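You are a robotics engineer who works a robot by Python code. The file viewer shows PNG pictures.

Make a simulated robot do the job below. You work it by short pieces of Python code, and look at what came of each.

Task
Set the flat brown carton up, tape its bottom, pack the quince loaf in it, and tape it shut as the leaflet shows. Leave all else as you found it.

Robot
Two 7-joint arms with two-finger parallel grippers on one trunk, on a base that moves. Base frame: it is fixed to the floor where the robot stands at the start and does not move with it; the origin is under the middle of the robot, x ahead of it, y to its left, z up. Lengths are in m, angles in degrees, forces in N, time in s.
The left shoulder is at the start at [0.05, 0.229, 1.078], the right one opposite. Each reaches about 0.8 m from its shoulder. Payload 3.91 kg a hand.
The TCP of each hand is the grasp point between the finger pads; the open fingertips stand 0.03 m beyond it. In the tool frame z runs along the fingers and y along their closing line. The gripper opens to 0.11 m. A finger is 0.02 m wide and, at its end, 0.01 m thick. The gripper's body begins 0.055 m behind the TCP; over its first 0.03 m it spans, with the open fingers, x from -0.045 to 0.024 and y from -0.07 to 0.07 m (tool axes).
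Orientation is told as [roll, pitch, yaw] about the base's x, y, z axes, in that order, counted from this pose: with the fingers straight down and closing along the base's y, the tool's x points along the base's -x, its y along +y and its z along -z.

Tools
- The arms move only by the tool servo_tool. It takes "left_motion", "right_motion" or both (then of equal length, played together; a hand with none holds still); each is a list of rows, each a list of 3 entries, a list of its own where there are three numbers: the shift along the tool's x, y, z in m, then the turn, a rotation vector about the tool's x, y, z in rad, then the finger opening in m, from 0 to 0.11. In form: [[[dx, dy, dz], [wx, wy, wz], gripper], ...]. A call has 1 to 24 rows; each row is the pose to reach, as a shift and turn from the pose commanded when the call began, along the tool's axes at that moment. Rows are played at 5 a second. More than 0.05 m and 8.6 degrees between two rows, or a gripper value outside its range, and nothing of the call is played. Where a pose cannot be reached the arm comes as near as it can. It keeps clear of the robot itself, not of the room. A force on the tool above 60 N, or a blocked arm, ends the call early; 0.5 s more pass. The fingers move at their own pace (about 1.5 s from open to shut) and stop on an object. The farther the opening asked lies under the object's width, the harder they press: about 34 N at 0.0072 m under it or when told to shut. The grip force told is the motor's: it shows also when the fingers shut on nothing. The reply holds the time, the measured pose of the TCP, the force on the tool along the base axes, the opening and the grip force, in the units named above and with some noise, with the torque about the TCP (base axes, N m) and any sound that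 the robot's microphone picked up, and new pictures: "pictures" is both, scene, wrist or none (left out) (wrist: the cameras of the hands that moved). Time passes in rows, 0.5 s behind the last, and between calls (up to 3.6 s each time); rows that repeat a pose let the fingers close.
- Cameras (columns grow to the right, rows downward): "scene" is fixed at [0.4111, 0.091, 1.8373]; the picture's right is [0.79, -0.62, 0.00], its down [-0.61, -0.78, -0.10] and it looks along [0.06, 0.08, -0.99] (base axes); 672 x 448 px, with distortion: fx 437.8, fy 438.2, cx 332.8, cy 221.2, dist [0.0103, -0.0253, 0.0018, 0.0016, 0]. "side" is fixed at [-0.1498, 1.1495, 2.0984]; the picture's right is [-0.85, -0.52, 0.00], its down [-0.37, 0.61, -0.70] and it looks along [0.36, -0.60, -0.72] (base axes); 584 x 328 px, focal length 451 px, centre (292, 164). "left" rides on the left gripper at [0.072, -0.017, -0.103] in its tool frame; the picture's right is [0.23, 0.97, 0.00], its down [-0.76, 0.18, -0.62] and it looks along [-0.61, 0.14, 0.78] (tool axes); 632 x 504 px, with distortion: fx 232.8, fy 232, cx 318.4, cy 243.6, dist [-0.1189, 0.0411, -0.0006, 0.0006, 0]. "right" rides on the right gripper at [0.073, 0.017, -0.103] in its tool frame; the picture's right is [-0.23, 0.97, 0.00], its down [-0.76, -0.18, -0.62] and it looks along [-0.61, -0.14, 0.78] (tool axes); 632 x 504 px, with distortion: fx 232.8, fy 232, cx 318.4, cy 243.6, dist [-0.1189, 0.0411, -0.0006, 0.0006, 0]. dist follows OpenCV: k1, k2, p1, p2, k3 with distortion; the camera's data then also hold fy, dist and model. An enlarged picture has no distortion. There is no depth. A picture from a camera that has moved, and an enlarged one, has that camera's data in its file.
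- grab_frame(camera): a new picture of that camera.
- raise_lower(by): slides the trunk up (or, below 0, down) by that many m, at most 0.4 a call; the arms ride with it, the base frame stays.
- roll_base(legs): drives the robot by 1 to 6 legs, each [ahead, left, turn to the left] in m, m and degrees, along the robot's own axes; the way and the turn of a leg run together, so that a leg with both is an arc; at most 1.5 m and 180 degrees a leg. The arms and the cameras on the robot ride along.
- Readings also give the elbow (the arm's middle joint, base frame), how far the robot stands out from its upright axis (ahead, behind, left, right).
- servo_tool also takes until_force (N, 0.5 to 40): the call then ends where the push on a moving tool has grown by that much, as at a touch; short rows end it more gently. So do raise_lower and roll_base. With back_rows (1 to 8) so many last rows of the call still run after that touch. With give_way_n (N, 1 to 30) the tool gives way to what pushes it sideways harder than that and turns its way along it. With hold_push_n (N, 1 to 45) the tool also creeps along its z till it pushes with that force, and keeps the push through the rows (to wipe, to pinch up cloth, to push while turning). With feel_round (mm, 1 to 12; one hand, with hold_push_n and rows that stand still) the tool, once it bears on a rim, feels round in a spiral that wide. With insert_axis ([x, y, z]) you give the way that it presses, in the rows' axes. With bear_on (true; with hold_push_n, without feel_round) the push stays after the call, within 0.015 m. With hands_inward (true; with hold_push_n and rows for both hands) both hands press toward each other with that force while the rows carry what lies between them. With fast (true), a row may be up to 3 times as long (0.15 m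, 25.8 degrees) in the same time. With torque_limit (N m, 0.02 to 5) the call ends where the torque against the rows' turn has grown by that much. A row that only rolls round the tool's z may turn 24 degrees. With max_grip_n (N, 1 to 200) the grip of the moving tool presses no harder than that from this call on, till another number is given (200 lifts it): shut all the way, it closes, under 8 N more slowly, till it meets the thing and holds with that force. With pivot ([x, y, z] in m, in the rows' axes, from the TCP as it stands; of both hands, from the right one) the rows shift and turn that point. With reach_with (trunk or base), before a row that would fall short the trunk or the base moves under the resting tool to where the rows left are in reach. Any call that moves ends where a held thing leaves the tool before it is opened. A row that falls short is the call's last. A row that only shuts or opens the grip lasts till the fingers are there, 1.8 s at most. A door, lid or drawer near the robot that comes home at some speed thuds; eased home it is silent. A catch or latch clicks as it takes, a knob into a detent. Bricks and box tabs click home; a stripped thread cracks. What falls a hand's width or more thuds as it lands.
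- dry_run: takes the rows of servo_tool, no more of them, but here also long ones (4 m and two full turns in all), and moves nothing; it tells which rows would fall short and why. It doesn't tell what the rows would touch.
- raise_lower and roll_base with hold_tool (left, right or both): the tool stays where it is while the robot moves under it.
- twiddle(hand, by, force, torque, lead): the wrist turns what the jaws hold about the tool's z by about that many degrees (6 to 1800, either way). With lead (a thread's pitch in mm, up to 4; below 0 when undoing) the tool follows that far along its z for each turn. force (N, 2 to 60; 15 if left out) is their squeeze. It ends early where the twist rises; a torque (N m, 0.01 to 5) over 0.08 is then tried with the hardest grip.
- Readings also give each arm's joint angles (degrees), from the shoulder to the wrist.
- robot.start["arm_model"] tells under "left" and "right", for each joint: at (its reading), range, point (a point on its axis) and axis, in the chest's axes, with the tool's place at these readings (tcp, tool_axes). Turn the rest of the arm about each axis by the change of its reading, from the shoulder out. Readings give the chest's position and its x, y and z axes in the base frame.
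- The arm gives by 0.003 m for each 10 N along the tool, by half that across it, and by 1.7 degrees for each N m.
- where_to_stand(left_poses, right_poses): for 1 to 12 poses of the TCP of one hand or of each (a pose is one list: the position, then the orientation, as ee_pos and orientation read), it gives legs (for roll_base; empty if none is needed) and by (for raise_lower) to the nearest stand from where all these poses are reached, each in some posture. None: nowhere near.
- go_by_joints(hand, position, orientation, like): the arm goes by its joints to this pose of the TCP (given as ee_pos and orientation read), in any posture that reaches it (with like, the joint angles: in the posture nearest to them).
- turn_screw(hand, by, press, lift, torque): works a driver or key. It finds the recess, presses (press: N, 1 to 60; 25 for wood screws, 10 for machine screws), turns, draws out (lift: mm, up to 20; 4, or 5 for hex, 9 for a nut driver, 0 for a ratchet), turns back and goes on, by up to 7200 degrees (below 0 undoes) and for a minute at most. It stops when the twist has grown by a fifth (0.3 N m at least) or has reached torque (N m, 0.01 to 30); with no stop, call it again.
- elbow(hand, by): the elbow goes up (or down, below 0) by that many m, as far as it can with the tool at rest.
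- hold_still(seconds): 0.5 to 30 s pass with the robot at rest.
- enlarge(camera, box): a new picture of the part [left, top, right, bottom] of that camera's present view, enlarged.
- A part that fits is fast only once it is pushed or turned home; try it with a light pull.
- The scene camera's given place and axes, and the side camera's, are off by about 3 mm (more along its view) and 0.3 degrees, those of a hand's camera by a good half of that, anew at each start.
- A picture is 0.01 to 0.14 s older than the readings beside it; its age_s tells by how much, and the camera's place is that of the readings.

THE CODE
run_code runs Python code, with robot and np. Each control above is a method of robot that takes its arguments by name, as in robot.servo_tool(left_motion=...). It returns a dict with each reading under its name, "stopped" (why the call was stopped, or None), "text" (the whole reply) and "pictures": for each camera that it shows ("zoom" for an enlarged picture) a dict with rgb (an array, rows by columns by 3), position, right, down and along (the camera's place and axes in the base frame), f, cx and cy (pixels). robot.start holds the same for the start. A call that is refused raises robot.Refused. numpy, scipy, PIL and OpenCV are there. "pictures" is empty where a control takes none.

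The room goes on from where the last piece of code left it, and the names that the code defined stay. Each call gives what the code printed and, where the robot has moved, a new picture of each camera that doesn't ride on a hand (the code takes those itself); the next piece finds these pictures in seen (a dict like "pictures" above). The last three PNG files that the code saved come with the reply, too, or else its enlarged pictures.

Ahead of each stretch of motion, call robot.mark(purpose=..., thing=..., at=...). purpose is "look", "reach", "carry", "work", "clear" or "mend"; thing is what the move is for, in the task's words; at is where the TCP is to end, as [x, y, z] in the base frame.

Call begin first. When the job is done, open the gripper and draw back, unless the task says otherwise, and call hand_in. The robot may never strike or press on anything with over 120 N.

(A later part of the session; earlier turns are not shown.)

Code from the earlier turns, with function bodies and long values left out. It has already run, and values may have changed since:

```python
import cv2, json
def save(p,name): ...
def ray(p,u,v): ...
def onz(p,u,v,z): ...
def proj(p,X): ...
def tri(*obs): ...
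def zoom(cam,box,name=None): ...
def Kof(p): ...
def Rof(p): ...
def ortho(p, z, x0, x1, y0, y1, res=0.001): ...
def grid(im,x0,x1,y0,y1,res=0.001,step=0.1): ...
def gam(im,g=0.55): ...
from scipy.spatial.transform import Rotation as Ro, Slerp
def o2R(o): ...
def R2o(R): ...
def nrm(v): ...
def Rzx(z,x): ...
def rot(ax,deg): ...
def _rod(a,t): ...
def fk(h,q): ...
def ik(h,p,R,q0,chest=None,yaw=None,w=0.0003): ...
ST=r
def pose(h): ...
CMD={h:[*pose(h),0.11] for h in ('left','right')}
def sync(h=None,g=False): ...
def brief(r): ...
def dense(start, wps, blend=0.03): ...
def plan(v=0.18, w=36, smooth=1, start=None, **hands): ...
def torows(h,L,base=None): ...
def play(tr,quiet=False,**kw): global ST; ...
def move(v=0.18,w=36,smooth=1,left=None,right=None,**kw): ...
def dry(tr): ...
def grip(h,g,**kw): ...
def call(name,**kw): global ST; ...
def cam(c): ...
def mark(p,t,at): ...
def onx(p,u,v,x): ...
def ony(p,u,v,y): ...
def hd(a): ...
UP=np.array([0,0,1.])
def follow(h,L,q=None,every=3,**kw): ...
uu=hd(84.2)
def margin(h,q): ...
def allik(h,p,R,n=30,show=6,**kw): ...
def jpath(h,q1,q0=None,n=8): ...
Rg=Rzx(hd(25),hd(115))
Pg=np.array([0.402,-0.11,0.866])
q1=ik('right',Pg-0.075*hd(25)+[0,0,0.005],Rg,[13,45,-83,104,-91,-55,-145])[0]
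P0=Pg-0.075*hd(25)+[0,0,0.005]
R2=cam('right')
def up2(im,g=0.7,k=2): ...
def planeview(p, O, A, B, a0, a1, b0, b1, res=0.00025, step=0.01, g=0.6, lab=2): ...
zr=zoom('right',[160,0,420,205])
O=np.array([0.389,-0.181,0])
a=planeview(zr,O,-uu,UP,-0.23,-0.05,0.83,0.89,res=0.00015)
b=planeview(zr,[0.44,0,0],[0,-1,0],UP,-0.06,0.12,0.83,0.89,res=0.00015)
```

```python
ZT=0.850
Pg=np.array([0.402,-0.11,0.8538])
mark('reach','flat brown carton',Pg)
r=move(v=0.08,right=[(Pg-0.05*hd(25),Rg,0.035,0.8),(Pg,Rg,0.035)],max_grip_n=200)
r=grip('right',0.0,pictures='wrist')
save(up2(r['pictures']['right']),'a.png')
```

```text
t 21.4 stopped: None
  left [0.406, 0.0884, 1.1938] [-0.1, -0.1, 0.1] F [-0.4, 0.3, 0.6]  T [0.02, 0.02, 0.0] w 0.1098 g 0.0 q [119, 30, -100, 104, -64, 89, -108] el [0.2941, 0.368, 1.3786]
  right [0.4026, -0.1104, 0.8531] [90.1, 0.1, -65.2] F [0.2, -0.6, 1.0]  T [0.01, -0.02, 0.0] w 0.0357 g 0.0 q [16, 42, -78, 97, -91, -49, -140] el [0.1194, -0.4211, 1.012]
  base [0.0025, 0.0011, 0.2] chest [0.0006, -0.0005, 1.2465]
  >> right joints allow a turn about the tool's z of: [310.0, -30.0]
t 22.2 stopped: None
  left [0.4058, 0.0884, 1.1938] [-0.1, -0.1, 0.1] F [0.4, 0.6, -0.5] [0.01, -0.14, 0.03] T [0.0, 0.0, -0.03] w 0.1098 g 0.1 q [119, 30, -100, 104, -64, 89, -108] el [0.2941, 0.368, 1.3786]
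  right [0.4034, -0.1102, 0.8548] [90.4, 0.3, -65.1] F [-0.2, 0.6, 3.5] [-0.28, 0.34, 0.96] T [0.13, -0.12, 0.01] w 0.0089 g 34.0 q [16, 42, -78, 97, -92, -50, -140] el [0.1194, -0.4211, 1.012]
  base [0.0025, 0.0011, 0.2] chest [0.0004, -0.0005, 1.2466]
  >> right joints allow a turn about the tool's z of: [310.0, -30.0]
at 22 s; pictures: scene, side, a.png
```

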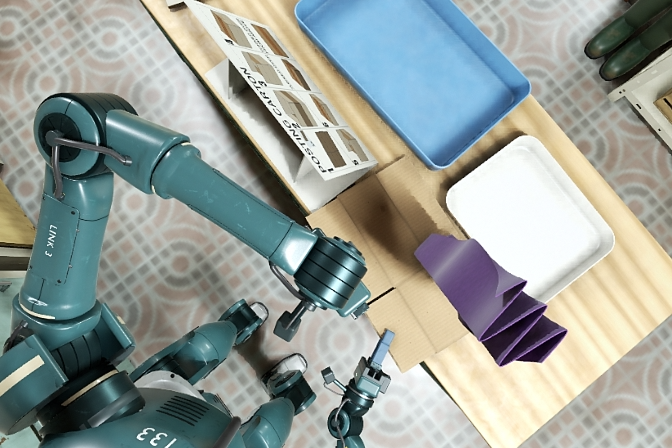

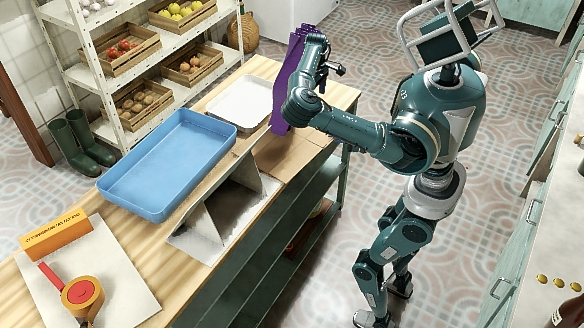

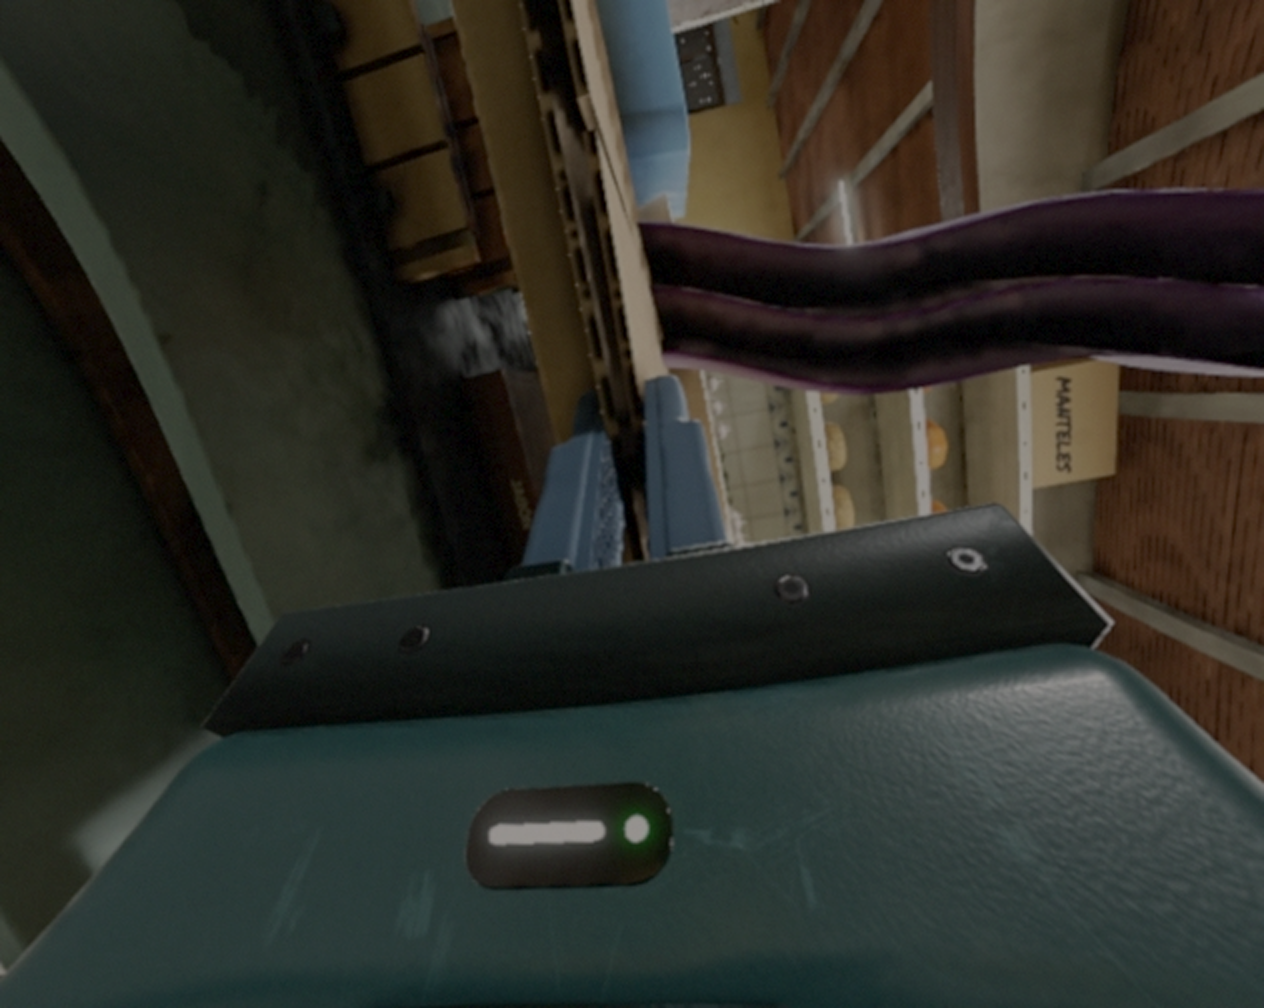

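```python
CMD['right'][0]=np.array([0.403,-0.110,0.8542])
mark('carry','flat brown carton',[0.48,-0.165,1.125])
Rg2=rot(UP,5.8)@Rg
r=move(v=0.08,right=[([0.385,-0.135,0.8555],Rg),([0.35,-0.165,0.8565],Rg2)])
```

```text
t 23.8 stopped: None
  left [0.4059, 0.0884, 1.1938] [-0.1, -0.1, 0.1] F [0.3, 0.6, 1.0]  T [-0.02, -0.03, -0.01] w 0.1098 g 0.1 q [119, 30, -100, 104, -64, 89, -108] el [0.2941, 0.368, 1.3786]
  right [0.3485, -0.1646, 0.8575] [90.1, 0.1, -59.2] F [0.1, 0.5, 1.0]  T [0.19, -0.14, -0.01] w 0.0088 g 33.9 q [14, 54, -82, 102, -103, -52, -128] el [0.099, -0.4702, 1.0552]
  base [0.0025, 0.0011, 0.2] chest [0.0005, -0.0005, 1.2465]
  >> right joints allow a turn about the tool's z of: [300.0, -40.0]
at 24 s; pictures: scene, side
```

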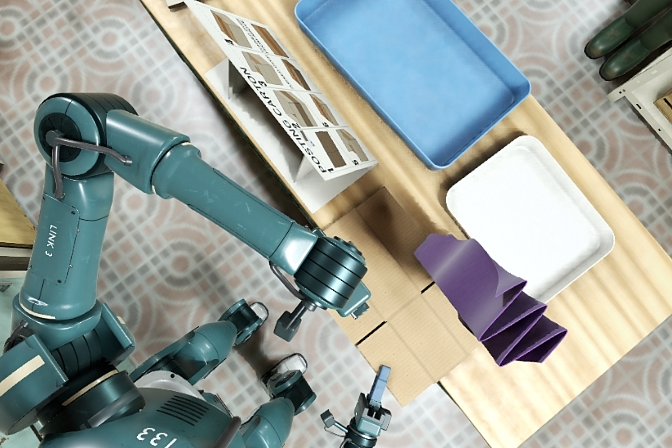

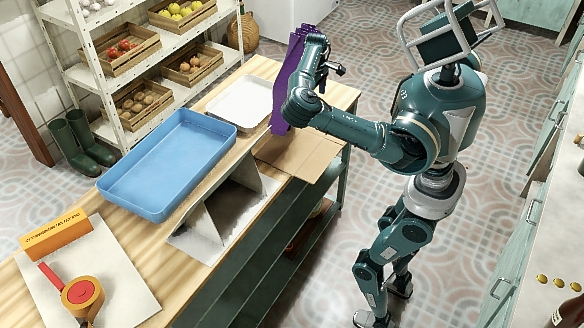

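```python
X=np.array([1.,0,0]);Y=np.array([0,1.,0])
RL=Rzx([0,-np.sin(np.radians(20)),-np.cos(np.radians(20))],-Y)
al=[15,30,45,60,75,90]; xs=[0.355,0.365,0.385,0.415,0.45,0.485]
wr=[([x,-0.165-0.03*a/90,0.856+0.265*np.sin(np.radians(a))+0.006*(a/90)**2],rot(Y,a)@Rg2,0.0) for a,x in zip(al,xs)]
sync('left'); pl,Rl=CMD['left'][:2]
sl=Slerp([0,1],Ro.from_matrix([Rl,RL]))
wl=[(pl+(np.array([0.485,0.02,1.205])-pl)*t,sl(t).as_matrix(),0.11-0.075*t) for t in np.linspace(1/6,1,6)]
tr=plan(v=0.12,w=28,left=wl,right=wr); dry(tr); follow('right',tr['right']); follow('left',tr['left'],every=6)
```

```text
18 rows; right hand would fall short: row 10, 11, 12, 13, 14, 15, 16, 17, 18 (row 10: joint 3, 7 at its end (1 is at the shoulder); short by 0.02 m and 5.0 degrees; another posture of the arm reaches the last pose; with reach_with the robot looks for a place from which the rows are in reach)
0 [ 0.351 -0.166  0.868] [  14   57  -82  106  -99  -49 -131] 0.0 0.0 [ 0.098 -0.478  1.066]
3 [ 0.357 -0.171  0.937] [  21   69  -79  128  -64  -36 -149] 0.0 0.0 [ 0.099 -0.513  1.129]
6 [ 0.37  -0.176  1.004] [  61   78 -101  141  -12  -32 -171] 0.0 0.0 [ 0.12  -0.529  1.204]
9 [ 0.395 -0.182  1.059] [ 124   67 -146  140   27  -29 -171] 0.0105 3.2 [ 0.168 -0.511  1.306]
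12 [ 0.429 -0.187  1.099] [ 134   55 -146  134   54  -27 -171] 0.03 12.5 [ 0.197 -0.476  1.366]
15 [ 0.466 -0.192  1.121] [ 137   47 -146  128   71  -25 -171] 0.046 24.2 [ 0.212 -0.45   1.394]
17 [ 0.485 -0.195  1.127] [ 137   45 -146  125   77  -24 -171] 0.0534 30.4 [ 0.219 -0.441  1.4  ]
0 [0.408 0.086 1.194] [ 119   30 -100  104  -64   89 -106] 0.0 0.0 [0.295 0.366 1.38 ]
6 [0.436 0.063 1.198] [ 119   27 -102   94  -58   84  -82] 0.0 0.0 [0.303 0.35  1.38 ]
12 [0.464 0.038 1.202] [ 119   24 -105   88  -53   78  -56] 0.0 0.0 [0.308 0.338 1.383]
17 [0.485 0.02  1.205] [ 120   22 -108   85  -51   71  -35] 0.0 0.0 [0.309 0.328 1.388]
at 24 s; pictures: scene, side
```

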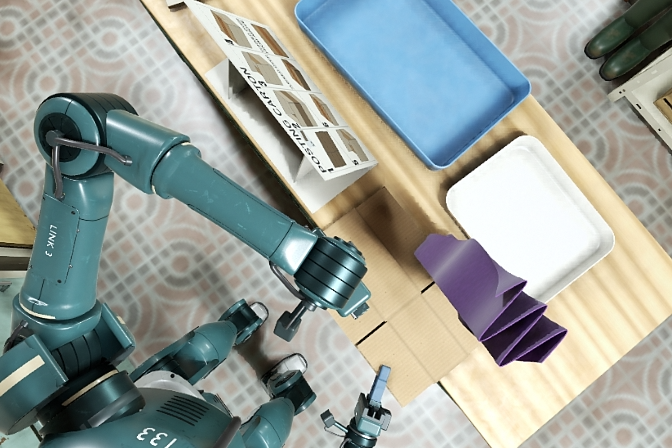

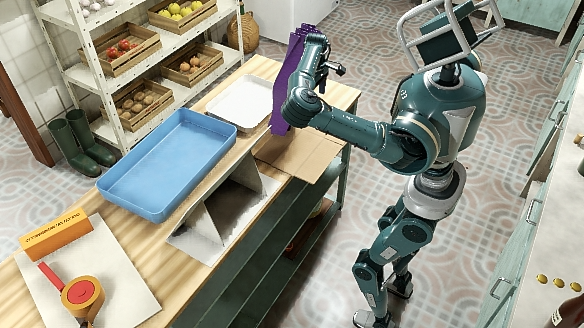

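```python
# carton corners in the right tool frame
cor=np.array([[0.389,-0.183,0.854],[0.429,0.216,0.858],[0.697,0.189,0.858],[0.657,-0.210,0.854]])
corT=(cor-np.array([0.403,-0.110,0.8542]))@Rg
Ru=rot(Y,90)@Rg2; Pu=np.array([0.485,-0.195,1.132])
out=allik('right',Pu,Ru,show=8)
def swing(q0,q1,n=10):
    C=np.array(ST['chest axes']).T; c=np.array(ST['chest position'])
    for t in np.linspace(0,1,n+1):
        p,R,pts=fk('right',np.array(q0)+(np.array(q1)-q0)*t); W=corT@(C@R).T+C@p+c
        print(round(t,1),(C@p+c).round(3),W.round(3).tolist())
for like in ([85,50,-85,110,-90,60,-50],[60,50,-65,110,-90,75,-50]):
    q1=ik('right',Pu,Ru,like)[0]; print(q1); swing(ST['right_joint angles'],q1)
```

```text
41 [ 99  55 -93  95 -61  74 -52] [ 0.244 -0.471  1.276]
   38 [ 94  55 -86  95 116 -77 129] [ 0.246 -0.471  1.26 ]
   34 [ 85  54 -74  95 -69  81 -49] [ 0.249 -0.468  1.234]
   25 [ 72  50 -56  95 -77  90 -46] [ 0.255 -0.457  1.193]
   25 [ 72  50 -55  95 103 -90 134] [ 0.255 -0.456  1.19 ]
   23 [ 121   50 -124   95  -44   62  -62] [ 0.238 -0.457  1.345]
   13 [-52 134  44  95 -35  58 -68] [ 0.237 -0.442  1.375]
   12 [-54 133  48  95 142 -59 114] [ 0.237 -0.447  1.366]
[ 88.8513  54.3094 -79.684   94.9884 -66.5397  79.1369 -49.6761]
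0.0 [ 0.351 -0.165  0.856] [[0.344, -0.239, 0.856], [0.343, 0.162, 0.861], [0.612, 0.162, 0.862], [0.614, -0.239, 0.856]]
0.1 [ 0.393 -0.154  0.856] [[0.393, -0.229, 0.854], [0.359, 0.171, 0.874], [0.625, 0.195, 0.836], [0.658, -0.205, 0.817]]
0.2 [ 0.43  -0.147  0.863] [[0.434, -0.221, 0.859], [0.379, 0.175, 0.894], [0.634, 0.217, 0.817], [0.689, -0.179, 0.782]]
0.3 [ 0.462 -0.143  0.877] [[0.469, -0.216, 0.871], [0.402, 0.176, 0.922], [0.638, 0.231, 0.806], [0.706, -0.161, 0.755]]
0.4 [ 0.488 -0.141  0.897] [[0.496, -0.215, 0.889], [0.426, 0.175, 0.954], [0.638, 0.238, 0.801], [0.708, -0.151, 0.736]]
0.5 [ 0.506 -0.143  0.924] [[0.514, -0.216, 0.915], [0.449, 0.172, 0.99], [0.632, 0.239, 0.803], [0.696, -0.15, 0.729]]
0.6 [ 0.517 -0.147  0.957] [[0.524, -0.221, 0.948], [0.47, 0.169, 1.026], [0.618, 0.232, 0.81], [0.672, -0.157, 0.733]]
0.7 [ 0.52  -0.154  0.995] [[0.525, -0.228, 0.988], [0.485, 0.164, 1.061], [0.597, 0.22, 0.822], [0.637, -0.173, 0.749]]
0.8 [ 0.516 -0.165  1.038] [[0.519, -0.239, 1.033], [0.495, 0.157, 1.092], [0.568, 0.2, 0.836], [0.593, -0.196, 0.778]]
0.9 [ 0.504 -0.178  1.084] [[0.505, -0.252, 1.084], [0.496, 0.147, 1.118], [0.532, 0.171, 0.853], [0.541, -0.229, 0.818]]
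1.0 [ 0.485 -0.195  1.132] [[0.485, -0.269, 1.139], [0.489, 0.132, 1.139], [0.489, 0.132, 0.87], [0.485, -0.269, 0.869]]
[ 73.1074  50.5088 -57.3722  94.9885 -76.3374  89.2102 -46.284 ]
0.0 [ 0.351 -0.165  0.856] [[0.344, -0.239, 0.856], [0.343, 0.162, 0.861], [0.612, 0.162, 0.862], [0.614, -0.239, 0.856]]
0.1 [ 0.394 -0.152  0.857] [[0.394, -0.227, 0.855], [0.36, 0.172, 0.876], [0.625, 0.197, 0.839], [0.659, -0.202, 0.818]]
0.2 [ 0.432 -0.144  0.865] [[0.436, -0.218, 0.86], [0.38, 0.178, 0.899], [0.635, 0.221, 0.823], [0.691, -0.174, 0.784]]
0.3 [ 0.464 -0.138  0.88 ] [[0.471, -0.212, 0.872], [0.404, 0.18, 0.929], [0.64, 0.237, 0.814], [0.707, -0.155, 0.757]]
0.4 [ 0.489 -0.136  0.901] [[0.497, -0.209, 0.892], [0.428, 0.179, 0.964], [0.64, 0.245, 0.811], [0.709, -0.143, 0.739]]
0.5 [ 0.508 -0.137  0.928] [[0.515, -0.21, 0.918], [0.452, 0.177, 1.0], [0.633, 0.247, 0.814], [0.697, -0.14, 0.732]]
0.6 [ 0.518 -0.141  0.961] [[0.525, -0.214, 0.951], [0.472, 0.174, 1.037], [0.619, 0.242, 0.822], [0.672, -0.147, 0.736]]
0.7 [ 0.521 -0.148  0.999] [[0.526, -0.222, 0.99], [0.487, 0.169, 1.071], [0.597, 0.229, 0.833], [0.636, -0.162, 0.752]]
0.8 [ 0.516 -0.16   1.041] [[0.519, -0.234, 1.035], [0.496, 0.161, 1.1], [0.567, 0.207, 0.845], [0.59, -0.188, 0.78]]
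0.9 [ 0.504 -0.175  1.086] [[0.505, -0.249, 1.085], [0.496, 0.15, 1.123], [0.531, 0.176, 0.858], [0.539, -0.223, 0.819]]
1.0 [ 0.485 -0.195  1.132] [[0.485, -0.269, 1.139], [0.489, 0.132, 1.139], [0.489, 0.132, 0.87], [0.485, -0.269, 0.869]]
at 24 s; pictures: none, as the robot has not moved
```

```python
def stand(a,ex=0):
    x=np.interp(a,[0,15,30,45,60,75,90],[0.35,0.365,0.385,0.41,0.44,0.465,0.485])
    return np.array([x,-0.165-0.03*a/90,0.856+0.265*np.sin(np.radians(a))+0.008*(a/90)**2+ex]),rot(Y,a)@Rg2
q=np.array(ST['right_joint angles'])
for a in (5,10,15,20): 
    q=ik('right',*stand(a),q)[0]; print(a,q.round())
    if a==15: qa=q.copy()
for a2,like in ((45,[40,70,-70,125,-70,35,-100]),(35,[30,70,-65,125,-70,20,-120])):
    qb=ik('right',*stand(a2),like)[0]; print(qb.round()); swing(qa,qb,4); print('direct'); swing(ST['right_joint angles'],qb,6)
    q=qb
    for a in (50,60,75,90): q=ik('right',*stand(a),q)[0]; print(a,q.round())
```

```text
5 [  15.   59.  -81.  110.  -94.  -46. -133.]
10 [  16.   63.  -80.  117.  -84.  -41. -138.]
15 [  20.   67.  -79.  124.  -71.  -37. -145.]
20 [  25.   70.  -79.  129.  -55.  -34. -153.]
[  31.   72.  -47.  137. -132.   42.  -36.]
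0.0 [ 0.365 -0.17   0.925] [[0.359, -0.244, 0.926], [0.359, 0.157, 0.93], [0.619, 0.157, 0.861], [0.619, -0.244, 0.857]]
0.2 [ 0.366 -0.126  0.982] [[0.379, -0.197, 0.968], [0.276, 0.18, 1.057], [0.519, 0.265, 0.977], [0.622, -0.112, 0.888]]
0.5 [ 0.361 -0.111  1.009] [[0.384, -0.18, 0.994], [0.233, 0.178, 1.094], [0.441, 0.299, 0.974], [0.593, -0.059, 0.875]]
0.8 [ 0.375 -0.13   1.021] [[0.392, -0.202, 1.014], [0.272, 0.176, 1.074], [0.463, 0.263, 0.905], [0.583, -0.114, 0.845]]
1.0 [ 0.41  -0.18   1.045] [[0.405, -0.254, 1.05], [0.408, 0.147, 1.053], [0.598, 0.147, 0.863], [0.596, -0.254, 0.859]]
direct
0.0 [ 0.351 -0.165  0.856] [[0.344, -0.239, 0.856], [0.343, 0.162, 0.861], [0.612, 0.162, 0.862], [0.614, -0.239, 0.856]]
0.2 [ 0.373 -0.141  0.892] [[0.379, -0.215, 0.883], [0.313, 0.177, 0.939], [0.576, 0.225, 0.908], [0.642, -0.167, 0.852]]
0.3 [ 0.386 -0.126  0.927] [[0.4, -0.198, 0.914], [0.292, 0.179, 0.997], [0.539, 0.264, 0.931], [0.647, -0.113, 0.848]]
0.5 [ 0.393 -0.122  0.958] [[0.411, -0.193, 0.945], [0.287, 0.178, 1.034], [0.513, 0.279, 0.929], [0.638, -0.092, 0.84]]
0.7 [ 0.399 -0.129  0.986] [[0.415, -0.201, 0.976], [0.302, 0.176, 1.051], [0.511, 0.267, 0.907], [0.624, -0.111, 0.832]]
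0.8 [ 0.404 -0.149  1.014] [[0.413, -0.223, 1.01], [0.342, 0.169, 1.054], [0.54, 0.224, 0.879], [0.611, -0.168, 0.836]]
1.0 [ 0.41  -0.18   1.045] [[0.405, -0.254, 1.05], [0.408, 0.147, 1.053], [0.598, 0.147, 0.863], [0.596, -0.254, 0.859]]
50 [  37.   70.  -46.  134. -119.   49.  -41.]
60 [  47.   64.  -44.  126. -103.   63.  -45.]
75 [ 59.  55. -45. 111. -89.  81. -46.]
90 [ 66.  47. -47.  95. -81.  94. -45.]
[ -11.   45.  -10.  138. -141.   47.  -66.]
0.0 [ 0.365 -0.17   0.925] [[0.359, -0.244, 0.926], [0.359, 0.157, 0.93], [0.619, 0.157, 0.861], [0.619, -0.244, 0.857]]
0.2 [ 0.355 -0.096  0.987] [[0.371, -0.167, 0.972], [0.254, 0.206, 1.062], [0.501, 0.297, 1.004], [0.618, -0.076, 0.915]]
0.5 [ 0.348 -0.072  1.017] [[0.374, -0.14, 1.002], [0.203, 0.211, 1.096], [0.429, 0.34, 1.027], [0.6, -0.011, 0.933]]
0.8 [ 0.364 -0.096  1.019] [[0.384, -0.168, 1.011], [0.247, 0.205, 1.068], [0.472, 0.305, 0.958], [0.609, -0.068, 0.901]]
1.0 [ 0.393 -0.177  1.009] [[0.388, -0.251, 1.013], [0.39, 0.15, 1.016], [0.61, 0.151, 0.862], [0.609, -0.25, 0.858]]
direct
0.0 [ 0.351 -0.165  0.856] [[0.344, -0.239, 0.856], [0.343, 0.162, 0.861], [0.612, 0.162, 0.862], [0.614, -0.239, 0.856]]
0.2 [ 0.362 -0.119  0.891] [[0.366, -0.192, 0.881], [0.306, 0.2, 0.938], [0.571, 0.244, 0.916], [0.631, -0.148, 0.859]]
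0.3 [ 0.369 -0.091  0.926] [[0.382, -0.163, 0.912], [0.28, 0.216, 0.995], [0.535, 0.293, 0.953], [0.636, -0.086, 0.87]]
0.5 [ 0.376 -0.083  0.955] [[0.392, -0.154, 0.942], [0.272, 0.218, 1.028], [0.515, 0.312, 0.962], [0.636, -0.061, 0.875]]
0.7 [ 0.383 -0.095  0.978] [[0.398, -0.167, 0.968], [0.286, 0.211, 1.039], [0.522, 0.299, 0.943], [0.634, -0.08, 0.872]]
0.8 [ 0.39  -0.127  0.995] [[0.398, -0.2, 0.99], [0.326, 0.192, 1.033], [0.557, 0.248, 0.905], [0.629, -0.145, 0.863]]
1.0 [ 0.393 -0.177  1.009] [[0.388, -0.251, 1.013], [0.39, 0.15, 1.016], [0.61, 0.151, 0.862], [0.609, -0.25, 0.858]]
50 [  13.   47.  -12.  134. -122.   72.  -56.]
60 [  28.   45.  -16.  126. -112.   85.  -52.]
75 [  44.   40.  -21.  111. -102.  100.  -48.]
90 [ 54.  34. -24.  95. -96. 111. -45.]
at 24 s; pictures: none, as the robot has not moved
```

```python
def standpath(y0,y1,x0,x1):
    w=[([x0,y0,0.8565],Rg2,0.0)]
    for a in (10,20,30,45,60,75,90):
        w.append(([x0+(x1-x0)*a/90,y0+(y1-y0)*a/90,0.856+0.265*np.sin(np.radians(a))+0.008*(a/90)**2],rot(Y,a)@Rg2,0.0))
    return w
for prm in [(-0.22,-0.30,0.37,0.53),(-0.26,-0.36,0.38,0.55),(-0.30,-0.42,0.39,0.56),(-0.36,-0.49,0.39,0.56)]:
    tr=plan(v=0.12,w=28,right=standpath(*prm)); print(prm); dry(tr); follow('right',tr['right'],every=3)
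```

```text
(-0.22, -0.3, 0.37, 0.53)
21 rows; every row is in reach
0 [ 0.354 -0.176  0.857] [  14   56  -83  102 -104  -52 -126] 0.0 0.0 [ 0.1   -0.474  1.061]
3 [ 0.378 -0.224  0.877] [  18   64  -82  105 -102  -46 -118] 0.0 0.0 [ 0.101 -0.5    1.102]
6 [ 0.403 -0.236  0.94 ] [  26   76  -77  120  -76  -27 -127] 0.0 0.0 [ 0.095 -0.526  1.165]
9 [ 0.43  -0.25   1.002] [  79   83 -113  126   -7  -12 -171] 0.0001 0.1 [ 0.103 -0.535  1.229]
12 [ 0.458 -0.264  1.059] [ 119   74 -146  123   17  -11 -171] 0.0277 10.8 [ 0.144 -0.524  1.28 ]
15 [ 0.487 -0.278  1.1  ] [ 127   65 -146  122   40  -20 -171] 0.0521 23.6 [ 0.175 -0.505  1.319]
18 [ 0.516 -0.293  1.123] [ 132   58 -146  120   59  -26 -171] 0.0667 35.9 [ 0.193 -0.485  1.351]
20 [ 0.53  -0.3    1.129] [ 133   55 -146  118   67  -28 -171] 0.073 42.0 [ 0.198 -0.478  1.361]
(-0.26, -0.36, 0.38, 0.55)
23 rows; every row is in reach
0 [ 0.353 -0.176  0.857] [  14   56  -83  102 -104  -52 -126] 0.0 0.0 [ 0.099 -0.474  1.061]
3 [ 0.374 -0.242  0.857] [  17   62  -83   97 -109  -54 -113] 0.0 0.0 [ 0.102 -0.493  1.09 ]
6 [ 0.399 -0.271  0.901] [  23   73  -81  107 -102  -39 -108] 0.0 0.0 [ 0.096 -0.52   1.147]
9 [ 0.425 -0.286  0.963] [  32   84  -75  118  -85  -16 -107] 0.0 0.0 [ 0.083 -0.535  1.203]
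12 [ 0.454 -0.303  1.023] [ 36  87 -59 118 -88  15 -85] 0.0 0.0 [ 0.079 -0.538  1.225]
15 [ 0.484 -0.321  1.075] [ 49  80 -52 108 -78  49 -81] 0.0 0.0 [ 0.112 -0.532  1.21 ]
18 [ 0.515 -0.339  1.11 ] [ 64  67 -52  90 -76  77 -77] 0.0 0.0 [ 0.178 -0.509  1.198]
21 [ 0.545 -0.357  1.127] [ 76  53 -56  64 -77  99 -78] 0.0 0.0 [ 0.248 -0.467  1.21 ]
22 [ 0.55  -0.36   1.129] [ 78  50 -57  59 -78 102 -78] 0.0 0.0 [ 0.259 -0.457  1.215]
(-0.3, -0.42, 0.39, 0.56)
24 rows; right hand would fall short: row 13, 14, 15, 16, 17, 18, 19, 20, 21, 22, 23, 24 (row 13: the arm can't take that pose from this posture; short by 0.006 m and 1.0 degrees; another posture of the arm reaches the last pose; with reach_with the robot looks for a place from which the rows are in reach)
0 [ 0.353 -0.176  0.857] [  14   56  -83  102 -104  -52 -126] 0.0 0.0 [ 0.099 -0.474  1.061]
3 [ 0.374 -0.245  0.857] [  17   62  -83   96 -109  -54 -112] 0.0 0.0 [ 0.101 -0.494  1.092]
6 [ 0.395 -0.304  0.869] [  22   69  -84   94 -113  -52  -99] 0.0 0.0 [ 0.101 -0.511  1.125]
9 [ 0.422 -0.323  0.933] [  30   82  -80  108 -109  -29  -89] 0.0 0.0 [ 0.086 -0.533  1.193]
12 [ 0.45  -0.342  0.996] [ 110   88 -143  112 -163   -8  -17] 0.0008 0.3 [ 0.075 -0.539  1.238]
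15 [ 0.481 -0.364  1.055] [ 116   80 -146  105 -163  -11    0] 0.0377 15.2 [ 0.114 -0.533  1.259]
18 [ 0.513 -0.387  1.098] [ 109   61 -146   67 -163  -57   28] 0.0582 27.5 [ 0.208 -0.494  1.285]
21 [ 0.544 -0.409  1.123] [  89   35 -146    3 -163 -108   60] 0.0361 22.6 [ 0.309 -0.4    1.225]
23 [ 0.56  -0.42   1.129] [  89   35 -146    3 -163 -110   66] 0.0166 24.3 [ 0.31  -0.399  1.228]
(-0.36, -0.49, 0.39, 0.56)
27 rows; right hand would fall short: row 23, 24 (row 23: joint 1, 5 at its end (1 is at the shoulder); short by 0.006 m and 2.0 degrees; no clear posture reaches the last pose from here; it does with the base 0.1 m ahead and 0.0 to the left; it does with the tool turned by [0.0, -26.0, -15.0] degrees about the base axes; with reach_with the robot looks for a place from which the rows are in reach)
0 [ 0.352 -0.176  0.857] [  14   56  -83  102 -104  -52 -126] 0.0 0.0 [ 0.099 -0.474  1.061]
3 [ 0.366 -0.245  0.857] [  17   63  -84   97 -109  -55 -112] 0.0 0.0 [ 0.098 -0.495  1.093]
6 [ 0.381 -0.314  0.857] [  19   67  -85   89 -115  -58  -99] 0.0 0.0 [ 0.098 -0.507  1.116]
9 [ 0.399 -0.367  0.877] [  24   74  -85   89 -119  -54  -86] 0.0 0.0 [ 0.095 -0.521  1.15 ]
12 [ 0.425 -0.386  0.94 ] [  33   86  -82  100 -127  -33  -66] 0.0 0.0 [ 0.075 -0.537  1.214]
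15 [ 0.452 -0.408  1.001] [ -16   97  -20  103 -163  -21  -12] 0.0002 0.0 [ 0.077 -0.538  1.269]
18 [ 0.483 -0.431  1.057] [ -30  122  -12   94 -159  -34   12] 0.0 0.0 [ 0.148 -0.495  1.374]
21 [ 0.514 -0.454  1.099] [ -41  138  -12   75 -159  -57   32] 0.0 0.0 [ 0.214 -0.441  1.404]
24 [ 0.545 -0.478  1.123] [ -60  144   -9   41 -159  -86   49] 0.0 0.0 [ 0.278 -0.412  1.353]
26 [ 0.56  -0.49   1.129] [ -65  145   -6   32 -163  -92   56] 0.0144 3.9 [ 0.288 -0.409  1.335]
at 24 s; pictures: scene, side
```

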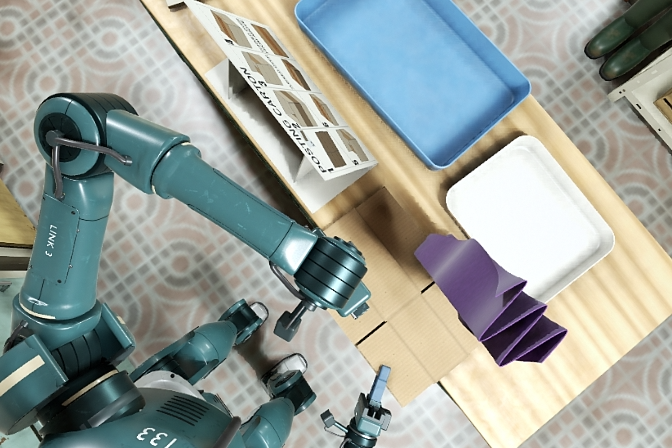

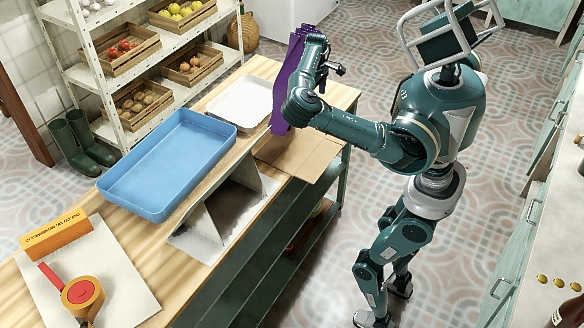

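```python
wr=standpath(-0.245,-0.335,0.376,0.54)
for i,(x,y) in zip((5,6,7),((0.478,-0.295),(0.488,-0.292),(0.49,-0.285))): wr[i][0][0]=x; wr[i][0][1]=y
ts=np.array([0.17,0.27,0.37,0.47,0.6,0.73,0.87,1.0])
wl=[(pl+(np.array([0.49,-0.075,1.21])-pl)*t,sl(t).as_matrix(),0.11-0.07*t) for t in ts]
tr=plan(v=0.12,w=28,left=wl,right=wr); d=dry(tr)
if 'every row is in reach' in d['text']:
    mark('carry','flat brown carton',wr[-1][0])
    r=play(tr,pictures='wrist'); save(np.hstack([r['pictures']['left']['rgb'],gam(r['pictures']['right']['rgb'],0.7)]),'a.png')
```

```text
22 rows; right hand would fall short: row 12, 13, 14, 15, 16, 17, 18, 19, 20, 21, 22 (row 12: joint 7 at its end (1 is at the shoulder); short by 0.02 m and 5.0 degrees; another posture of the arm reaches the last pose; with reach_with the robot looks for a place from which the rows are in reach)
at 24 s; pictures: scene, side
```

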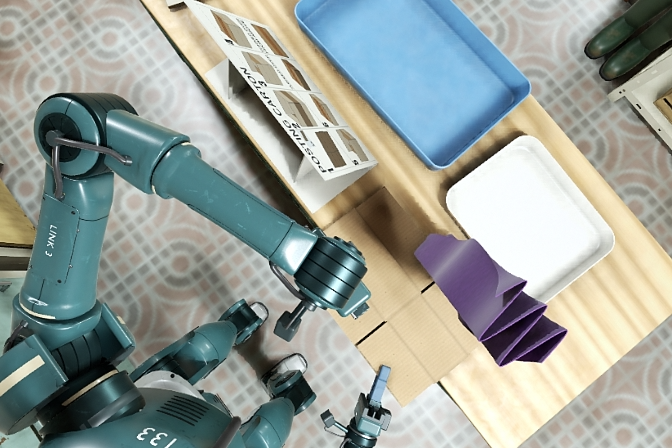

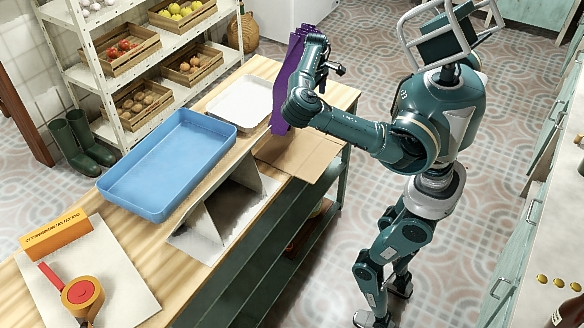

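```python
def sp2(y0):
    wr=standpath(y0,y0-0.09,0.38,0.55)
    for i,(x,y) in zip((5,6,7),((0.485,y0-0.055),(0.495,y0-0.05),(0.495,y0-0.04))): wr[i][0][0]=x; wr[i][0][1]=y
    return wr
for y0 in np.arange(-0.22,-0.321,-0.01):
    tr=plan(v=0.12,w=28,right=sp2(y0)); n=len(tr['right'])
    t=robot.dry_run(right_motion=torows('right',tr['right'][:24]))['text']; print(round(y0,2),n,t[:130])
```

```text
-0.22 21 every row is in reach
-0.23 21 every row is in reach
-0.24 22 every row is in reach
-0.25 22 every row is in reach
-0.26 23 every row is in reach
-0.27 23 every row is in reach
-0.28 23 right hand would fall short: row 13, 14, 15, 16, 17, 18, 19, 20, 21, 22, 23 (row 13: the arm can't take that pose from this postur
-0.29 24 right hand would fall short: row 13, 14, 15, 16, 17, 18, 19, 20, 21, 22, 23, 24 (row 13: the arm can't take that pose from this po
-0.3 24 right hand would fall short: row 22, 23, 24 (row 22: joint 2, 5 at its end (1 is at the shoulder); short by 0.008 m and 6.0 degree
-0.31 25 right hand would fall short: row 23, 24 (row 23: joint 2, 5 at its end (1 is at the shoulder); short by 0.007 m and 6.0 degrees; a
-0.32 25 right hand would fall short: row 23, 24 (row 23: joint 2, 5 at its end (1 is at the shoulder); short by 0.006 m and 4.0 degrees; a
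at 24 s; pictures: scene, side
```

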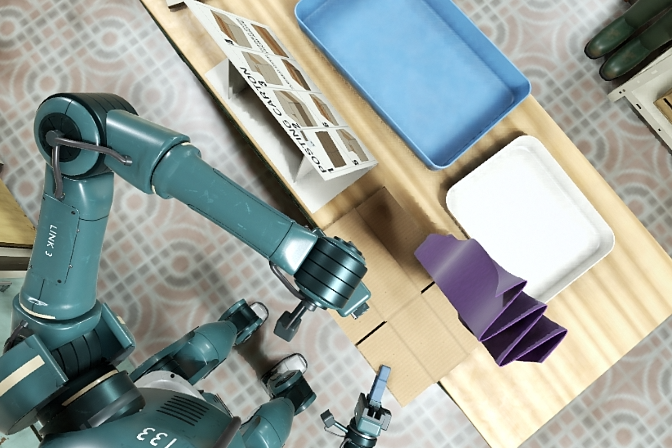

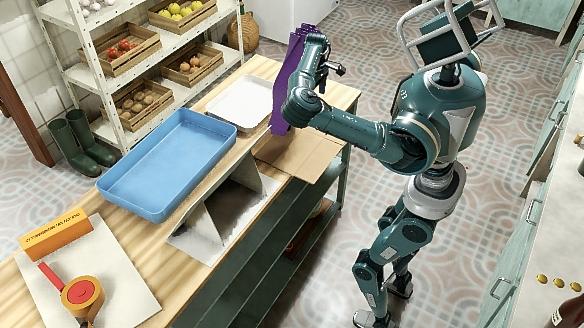

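```python
wr=sp2(-0.245); tr=plan(v=0.12,w=28,right=wr); d=dry(tr)
if 'every row is in reach' in d['text']:
    mark('carry','flat brown carton',wr[-1][0])
    r=play(tr,pictures='wrist'); L3=cam('left'); save(np.hstack([L3['rgb'],gam(r['pictures']['right']['rgb'],0.7)]),'a.png')
```

```text
22 rows; every row is in reach
t 29.7 stopped: None
  left [0.4061, 0.0884, 1.1939] [-0.1, -0.1, 0.1] F [-0.2, 0.1, -0.4]  T [0.01, 0.0, 0.01] w 0.1098 g 0.0 q [119, 30, -100, 104, -65, 89, -108] el [0.2932, 0.3668, 1.3811]
  right [0.4952, -0.2856, 1.1284] [0.2, 30.8, -89.8] F [0.1, -0.4, -1.3]  T [-0.16, 0.04, -0.03] w 0.0088 g 34.4 q [60, 51, -35, 86, -84, 104, -58] el [0.2359, -0.4614, 1.1591]
  base [0.0025, 0.0011, 0.2] chest [-0.0005, -0.0005, 1.2481]
  >> right joints allow a turn about the tool's z of: [230.0, -110.0]
at 30 s; pictures: scene, side, a.png
```

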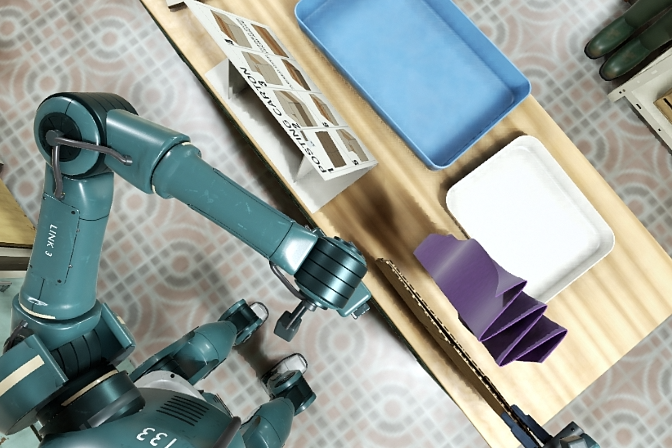

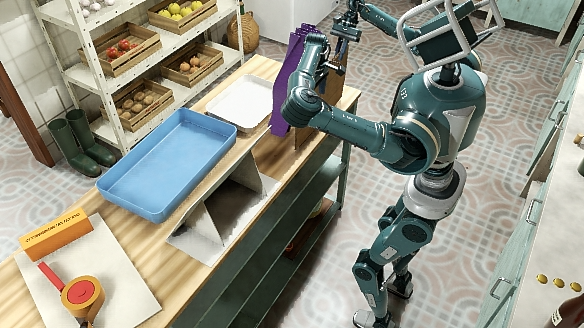

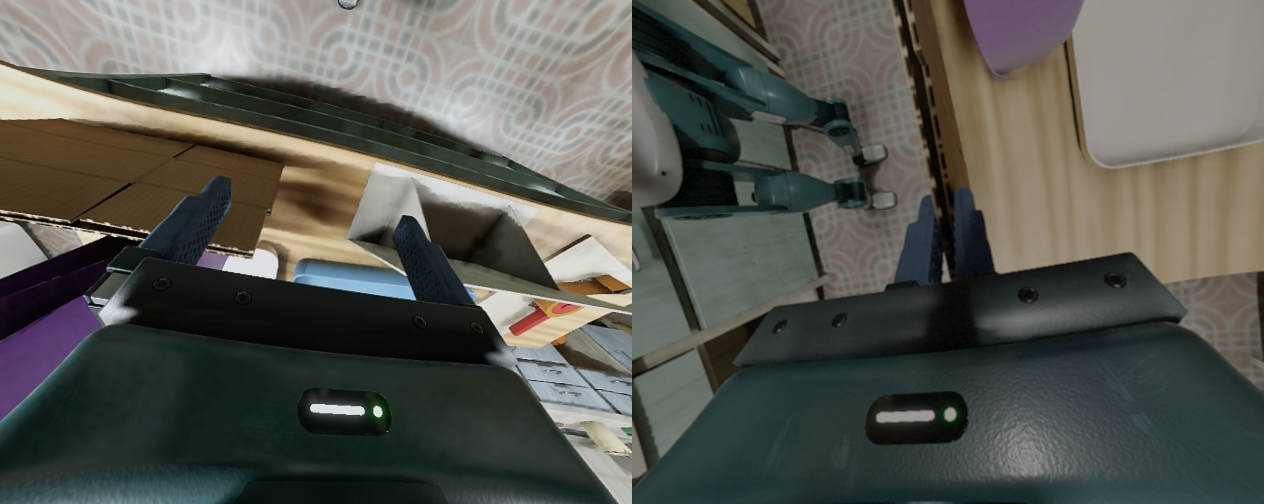

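```python
a=zoom('left',[470,220,632,350]); save(a,'a.png'); zg2=a
save(planeview(L3,[0.491,0,0],-Y,UP,-0.08,0.40,0.82,1.16,res=0.0005,step=0.02,g=0.7,lab=2),'b.png')
z4=zoom('scene',[360,240,560,440]); save(planeview(z4,[0,0,1.135],-Y,X,-0.08,0.32,0.43,0.55,res=0.0003,step=0.01,g=0.8),'c.png')
```

```text
at 30 s; pictures: a.png, b.png, c.png
```

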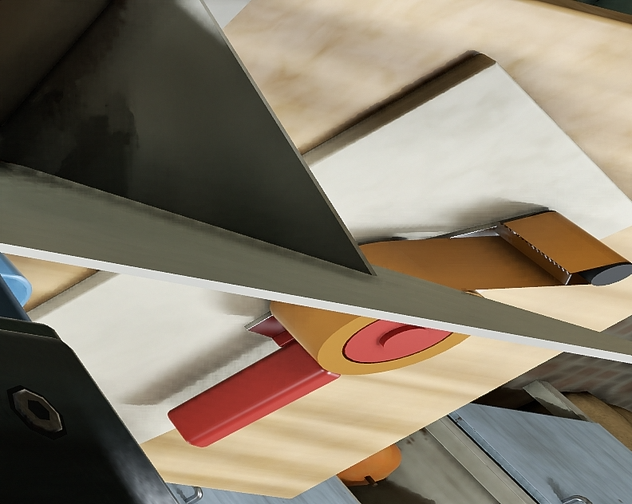

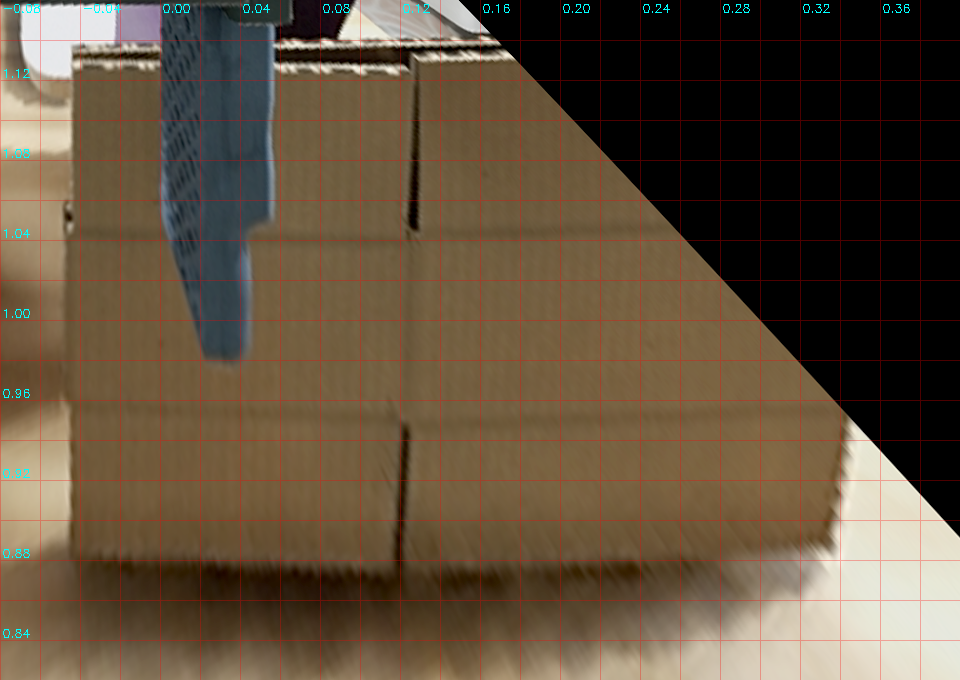

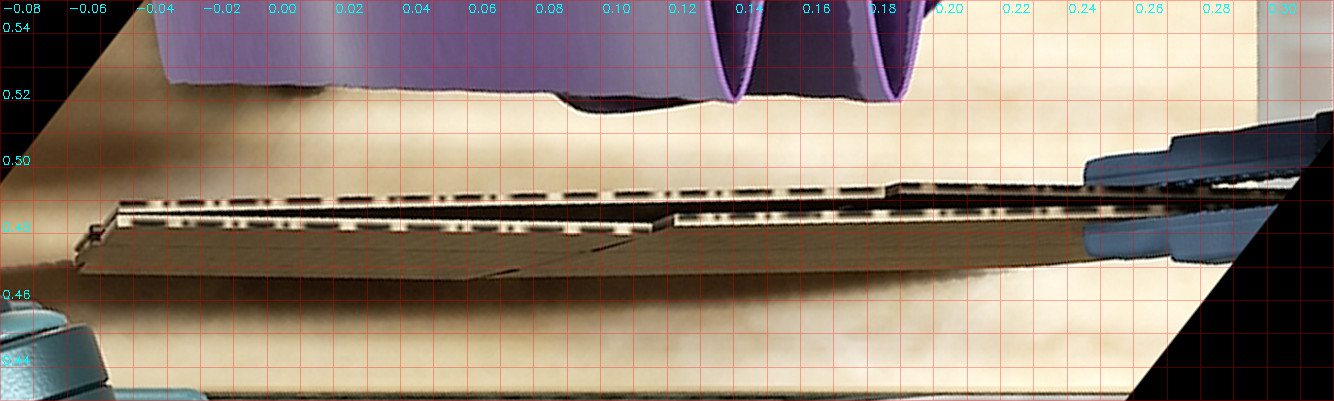

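```python
mark('carry','flat brown carton',[0.635,-0.5,1.128])
r=call('roll_base',legs=[[0.03,-0.19,0],[0.11,-0.025,0]])
```

```text
t 33.3 stopped: None
  left [0.5452, -0.1247, 1.1941] [-0.1, -0.1, 0.0] F [-0.7, -0.7, -0.8]  T [-0.03, 0.01, -0.01] w 0.1098 g 0.1 q [119, 30, -100, 104, -64, 89, -108] el [0.4346, 0.1532, 1.38]
  right [0.632, -0.4982, 1.1287] [0.2, 30.6, -90.0] F [0.0, 0.5, -0.2]  T [-0.12, -0.02, 0.0] w 0.0088 g 34.3 q [60, 51, -35, 87, -84, 104, -58] el [0.3725, -0.674, 1.1602]
  base [0.1366, -0.2126, -0.2] chest [0.1383, -0.2137, 1.2477]
at 33 s; pictures: scene, side
```

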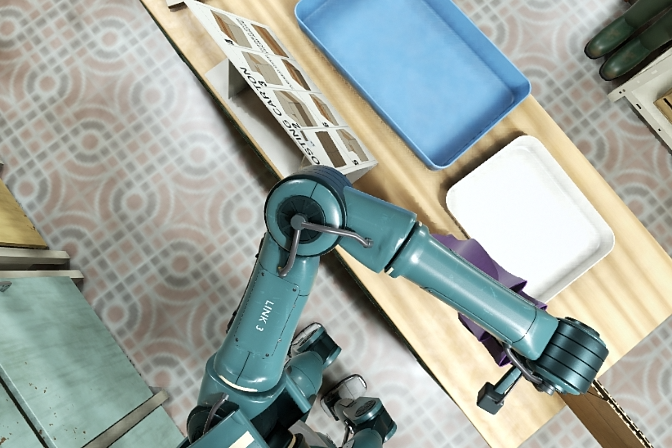

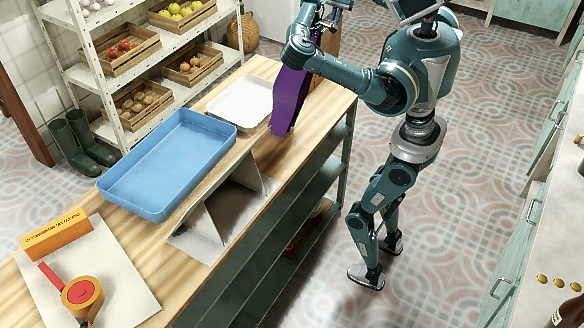

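```python
mark('reach','far long flap of the carton',[0.63,-0.295,1.108])
pr=CMD['right'][0].copy()
r=move(v=0.15,w=40,left=[([0.63,-0.273,1.168],RL,0.035)],right=[([pr[0],pr[1],1.118],Ru,0.0)])
mark('carry','flat brown carton',[pr[0],pr[1],1.111])
r=move(v=0.008,smooth=0,right=[([pr[0],pr[1],1.106],Ru,0.0)],until_force=2.0)
L4=cam('left');R4=cam('right')
save(up2(L4,1),'a.png');save(up2(R4),'b.png')
```

```text
t 36.4 stopped: None
  left [0.6297, -0.2734, 1.1663] [0.0, 19.7, 90.3] F [0.0, -0.4, 0.3]  T [0.01, 0.03, 0.0] w 0.0353 g 0.0 q [115, 9, -108, 76, -53, 66, -31] el [0.4724, 0.048, 1.3733]
  right [0.6322, -0.4994, 1.1215] [0.5, 30.9, -89.9] F [-0.6, 0.2, 4.5]  T [-0.03, 0.06, -0.05] w 0.0088 g 33.7 q [60, 52, -37, 87, -82, 101, -59] el [0.3693, -0.6791, 1.1614]
  base [0.1369, -0.2126, -0.2] chest [0.1385, -0.2138, 1.2475]
  >> left joints allow a turn about the tool's z of: [150.0, -230.0]
  >> right joints allow a turn about the tool's z of: [230.0, -110.0]
ended in rows 0 8 of 8
t 37.4 stopped: stopped in row 3 (right hand): the force on the tool changed by as much as was asked; the commanded pose now lies on the row's line, as far along as the tool got
  left [0.6296, -0.2734, 1.1665] [0.0, 19.6, 90.0] F [0.4, -0.8, 0.1]  T [0.02, 0.01, 0.0] w 0.0353 g 0.0 q [115, 9, -108, 76, -53, 66, -31] el [0.4724, 0.048, 1.3733]
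  right [0.6323, -0.4993, 1.1217] [0.3, 30.9, -90.0] F [0.7, -1.4, 1.2]  T [0.04, -0.05, -0.02] w 0.0088 g 33.9 q [60, 52, -37, 87, -83, 102, -59] el [0.3693, -0.6791, 1.1614]
  base [0.1369, -0.2126, -0.2] chest [0.1388, -0.2138, 1.2474]
  >> right joints allow a turn about the tool's z of: [230.0, -110.0]
  >> stopped in row 3 (right hand): the force on the tool changed by as much as was asked; the commanded pose now lies on the row's line, as far along as the tool got
at 37 s; pictures: scene, side, a.png, b.png
```

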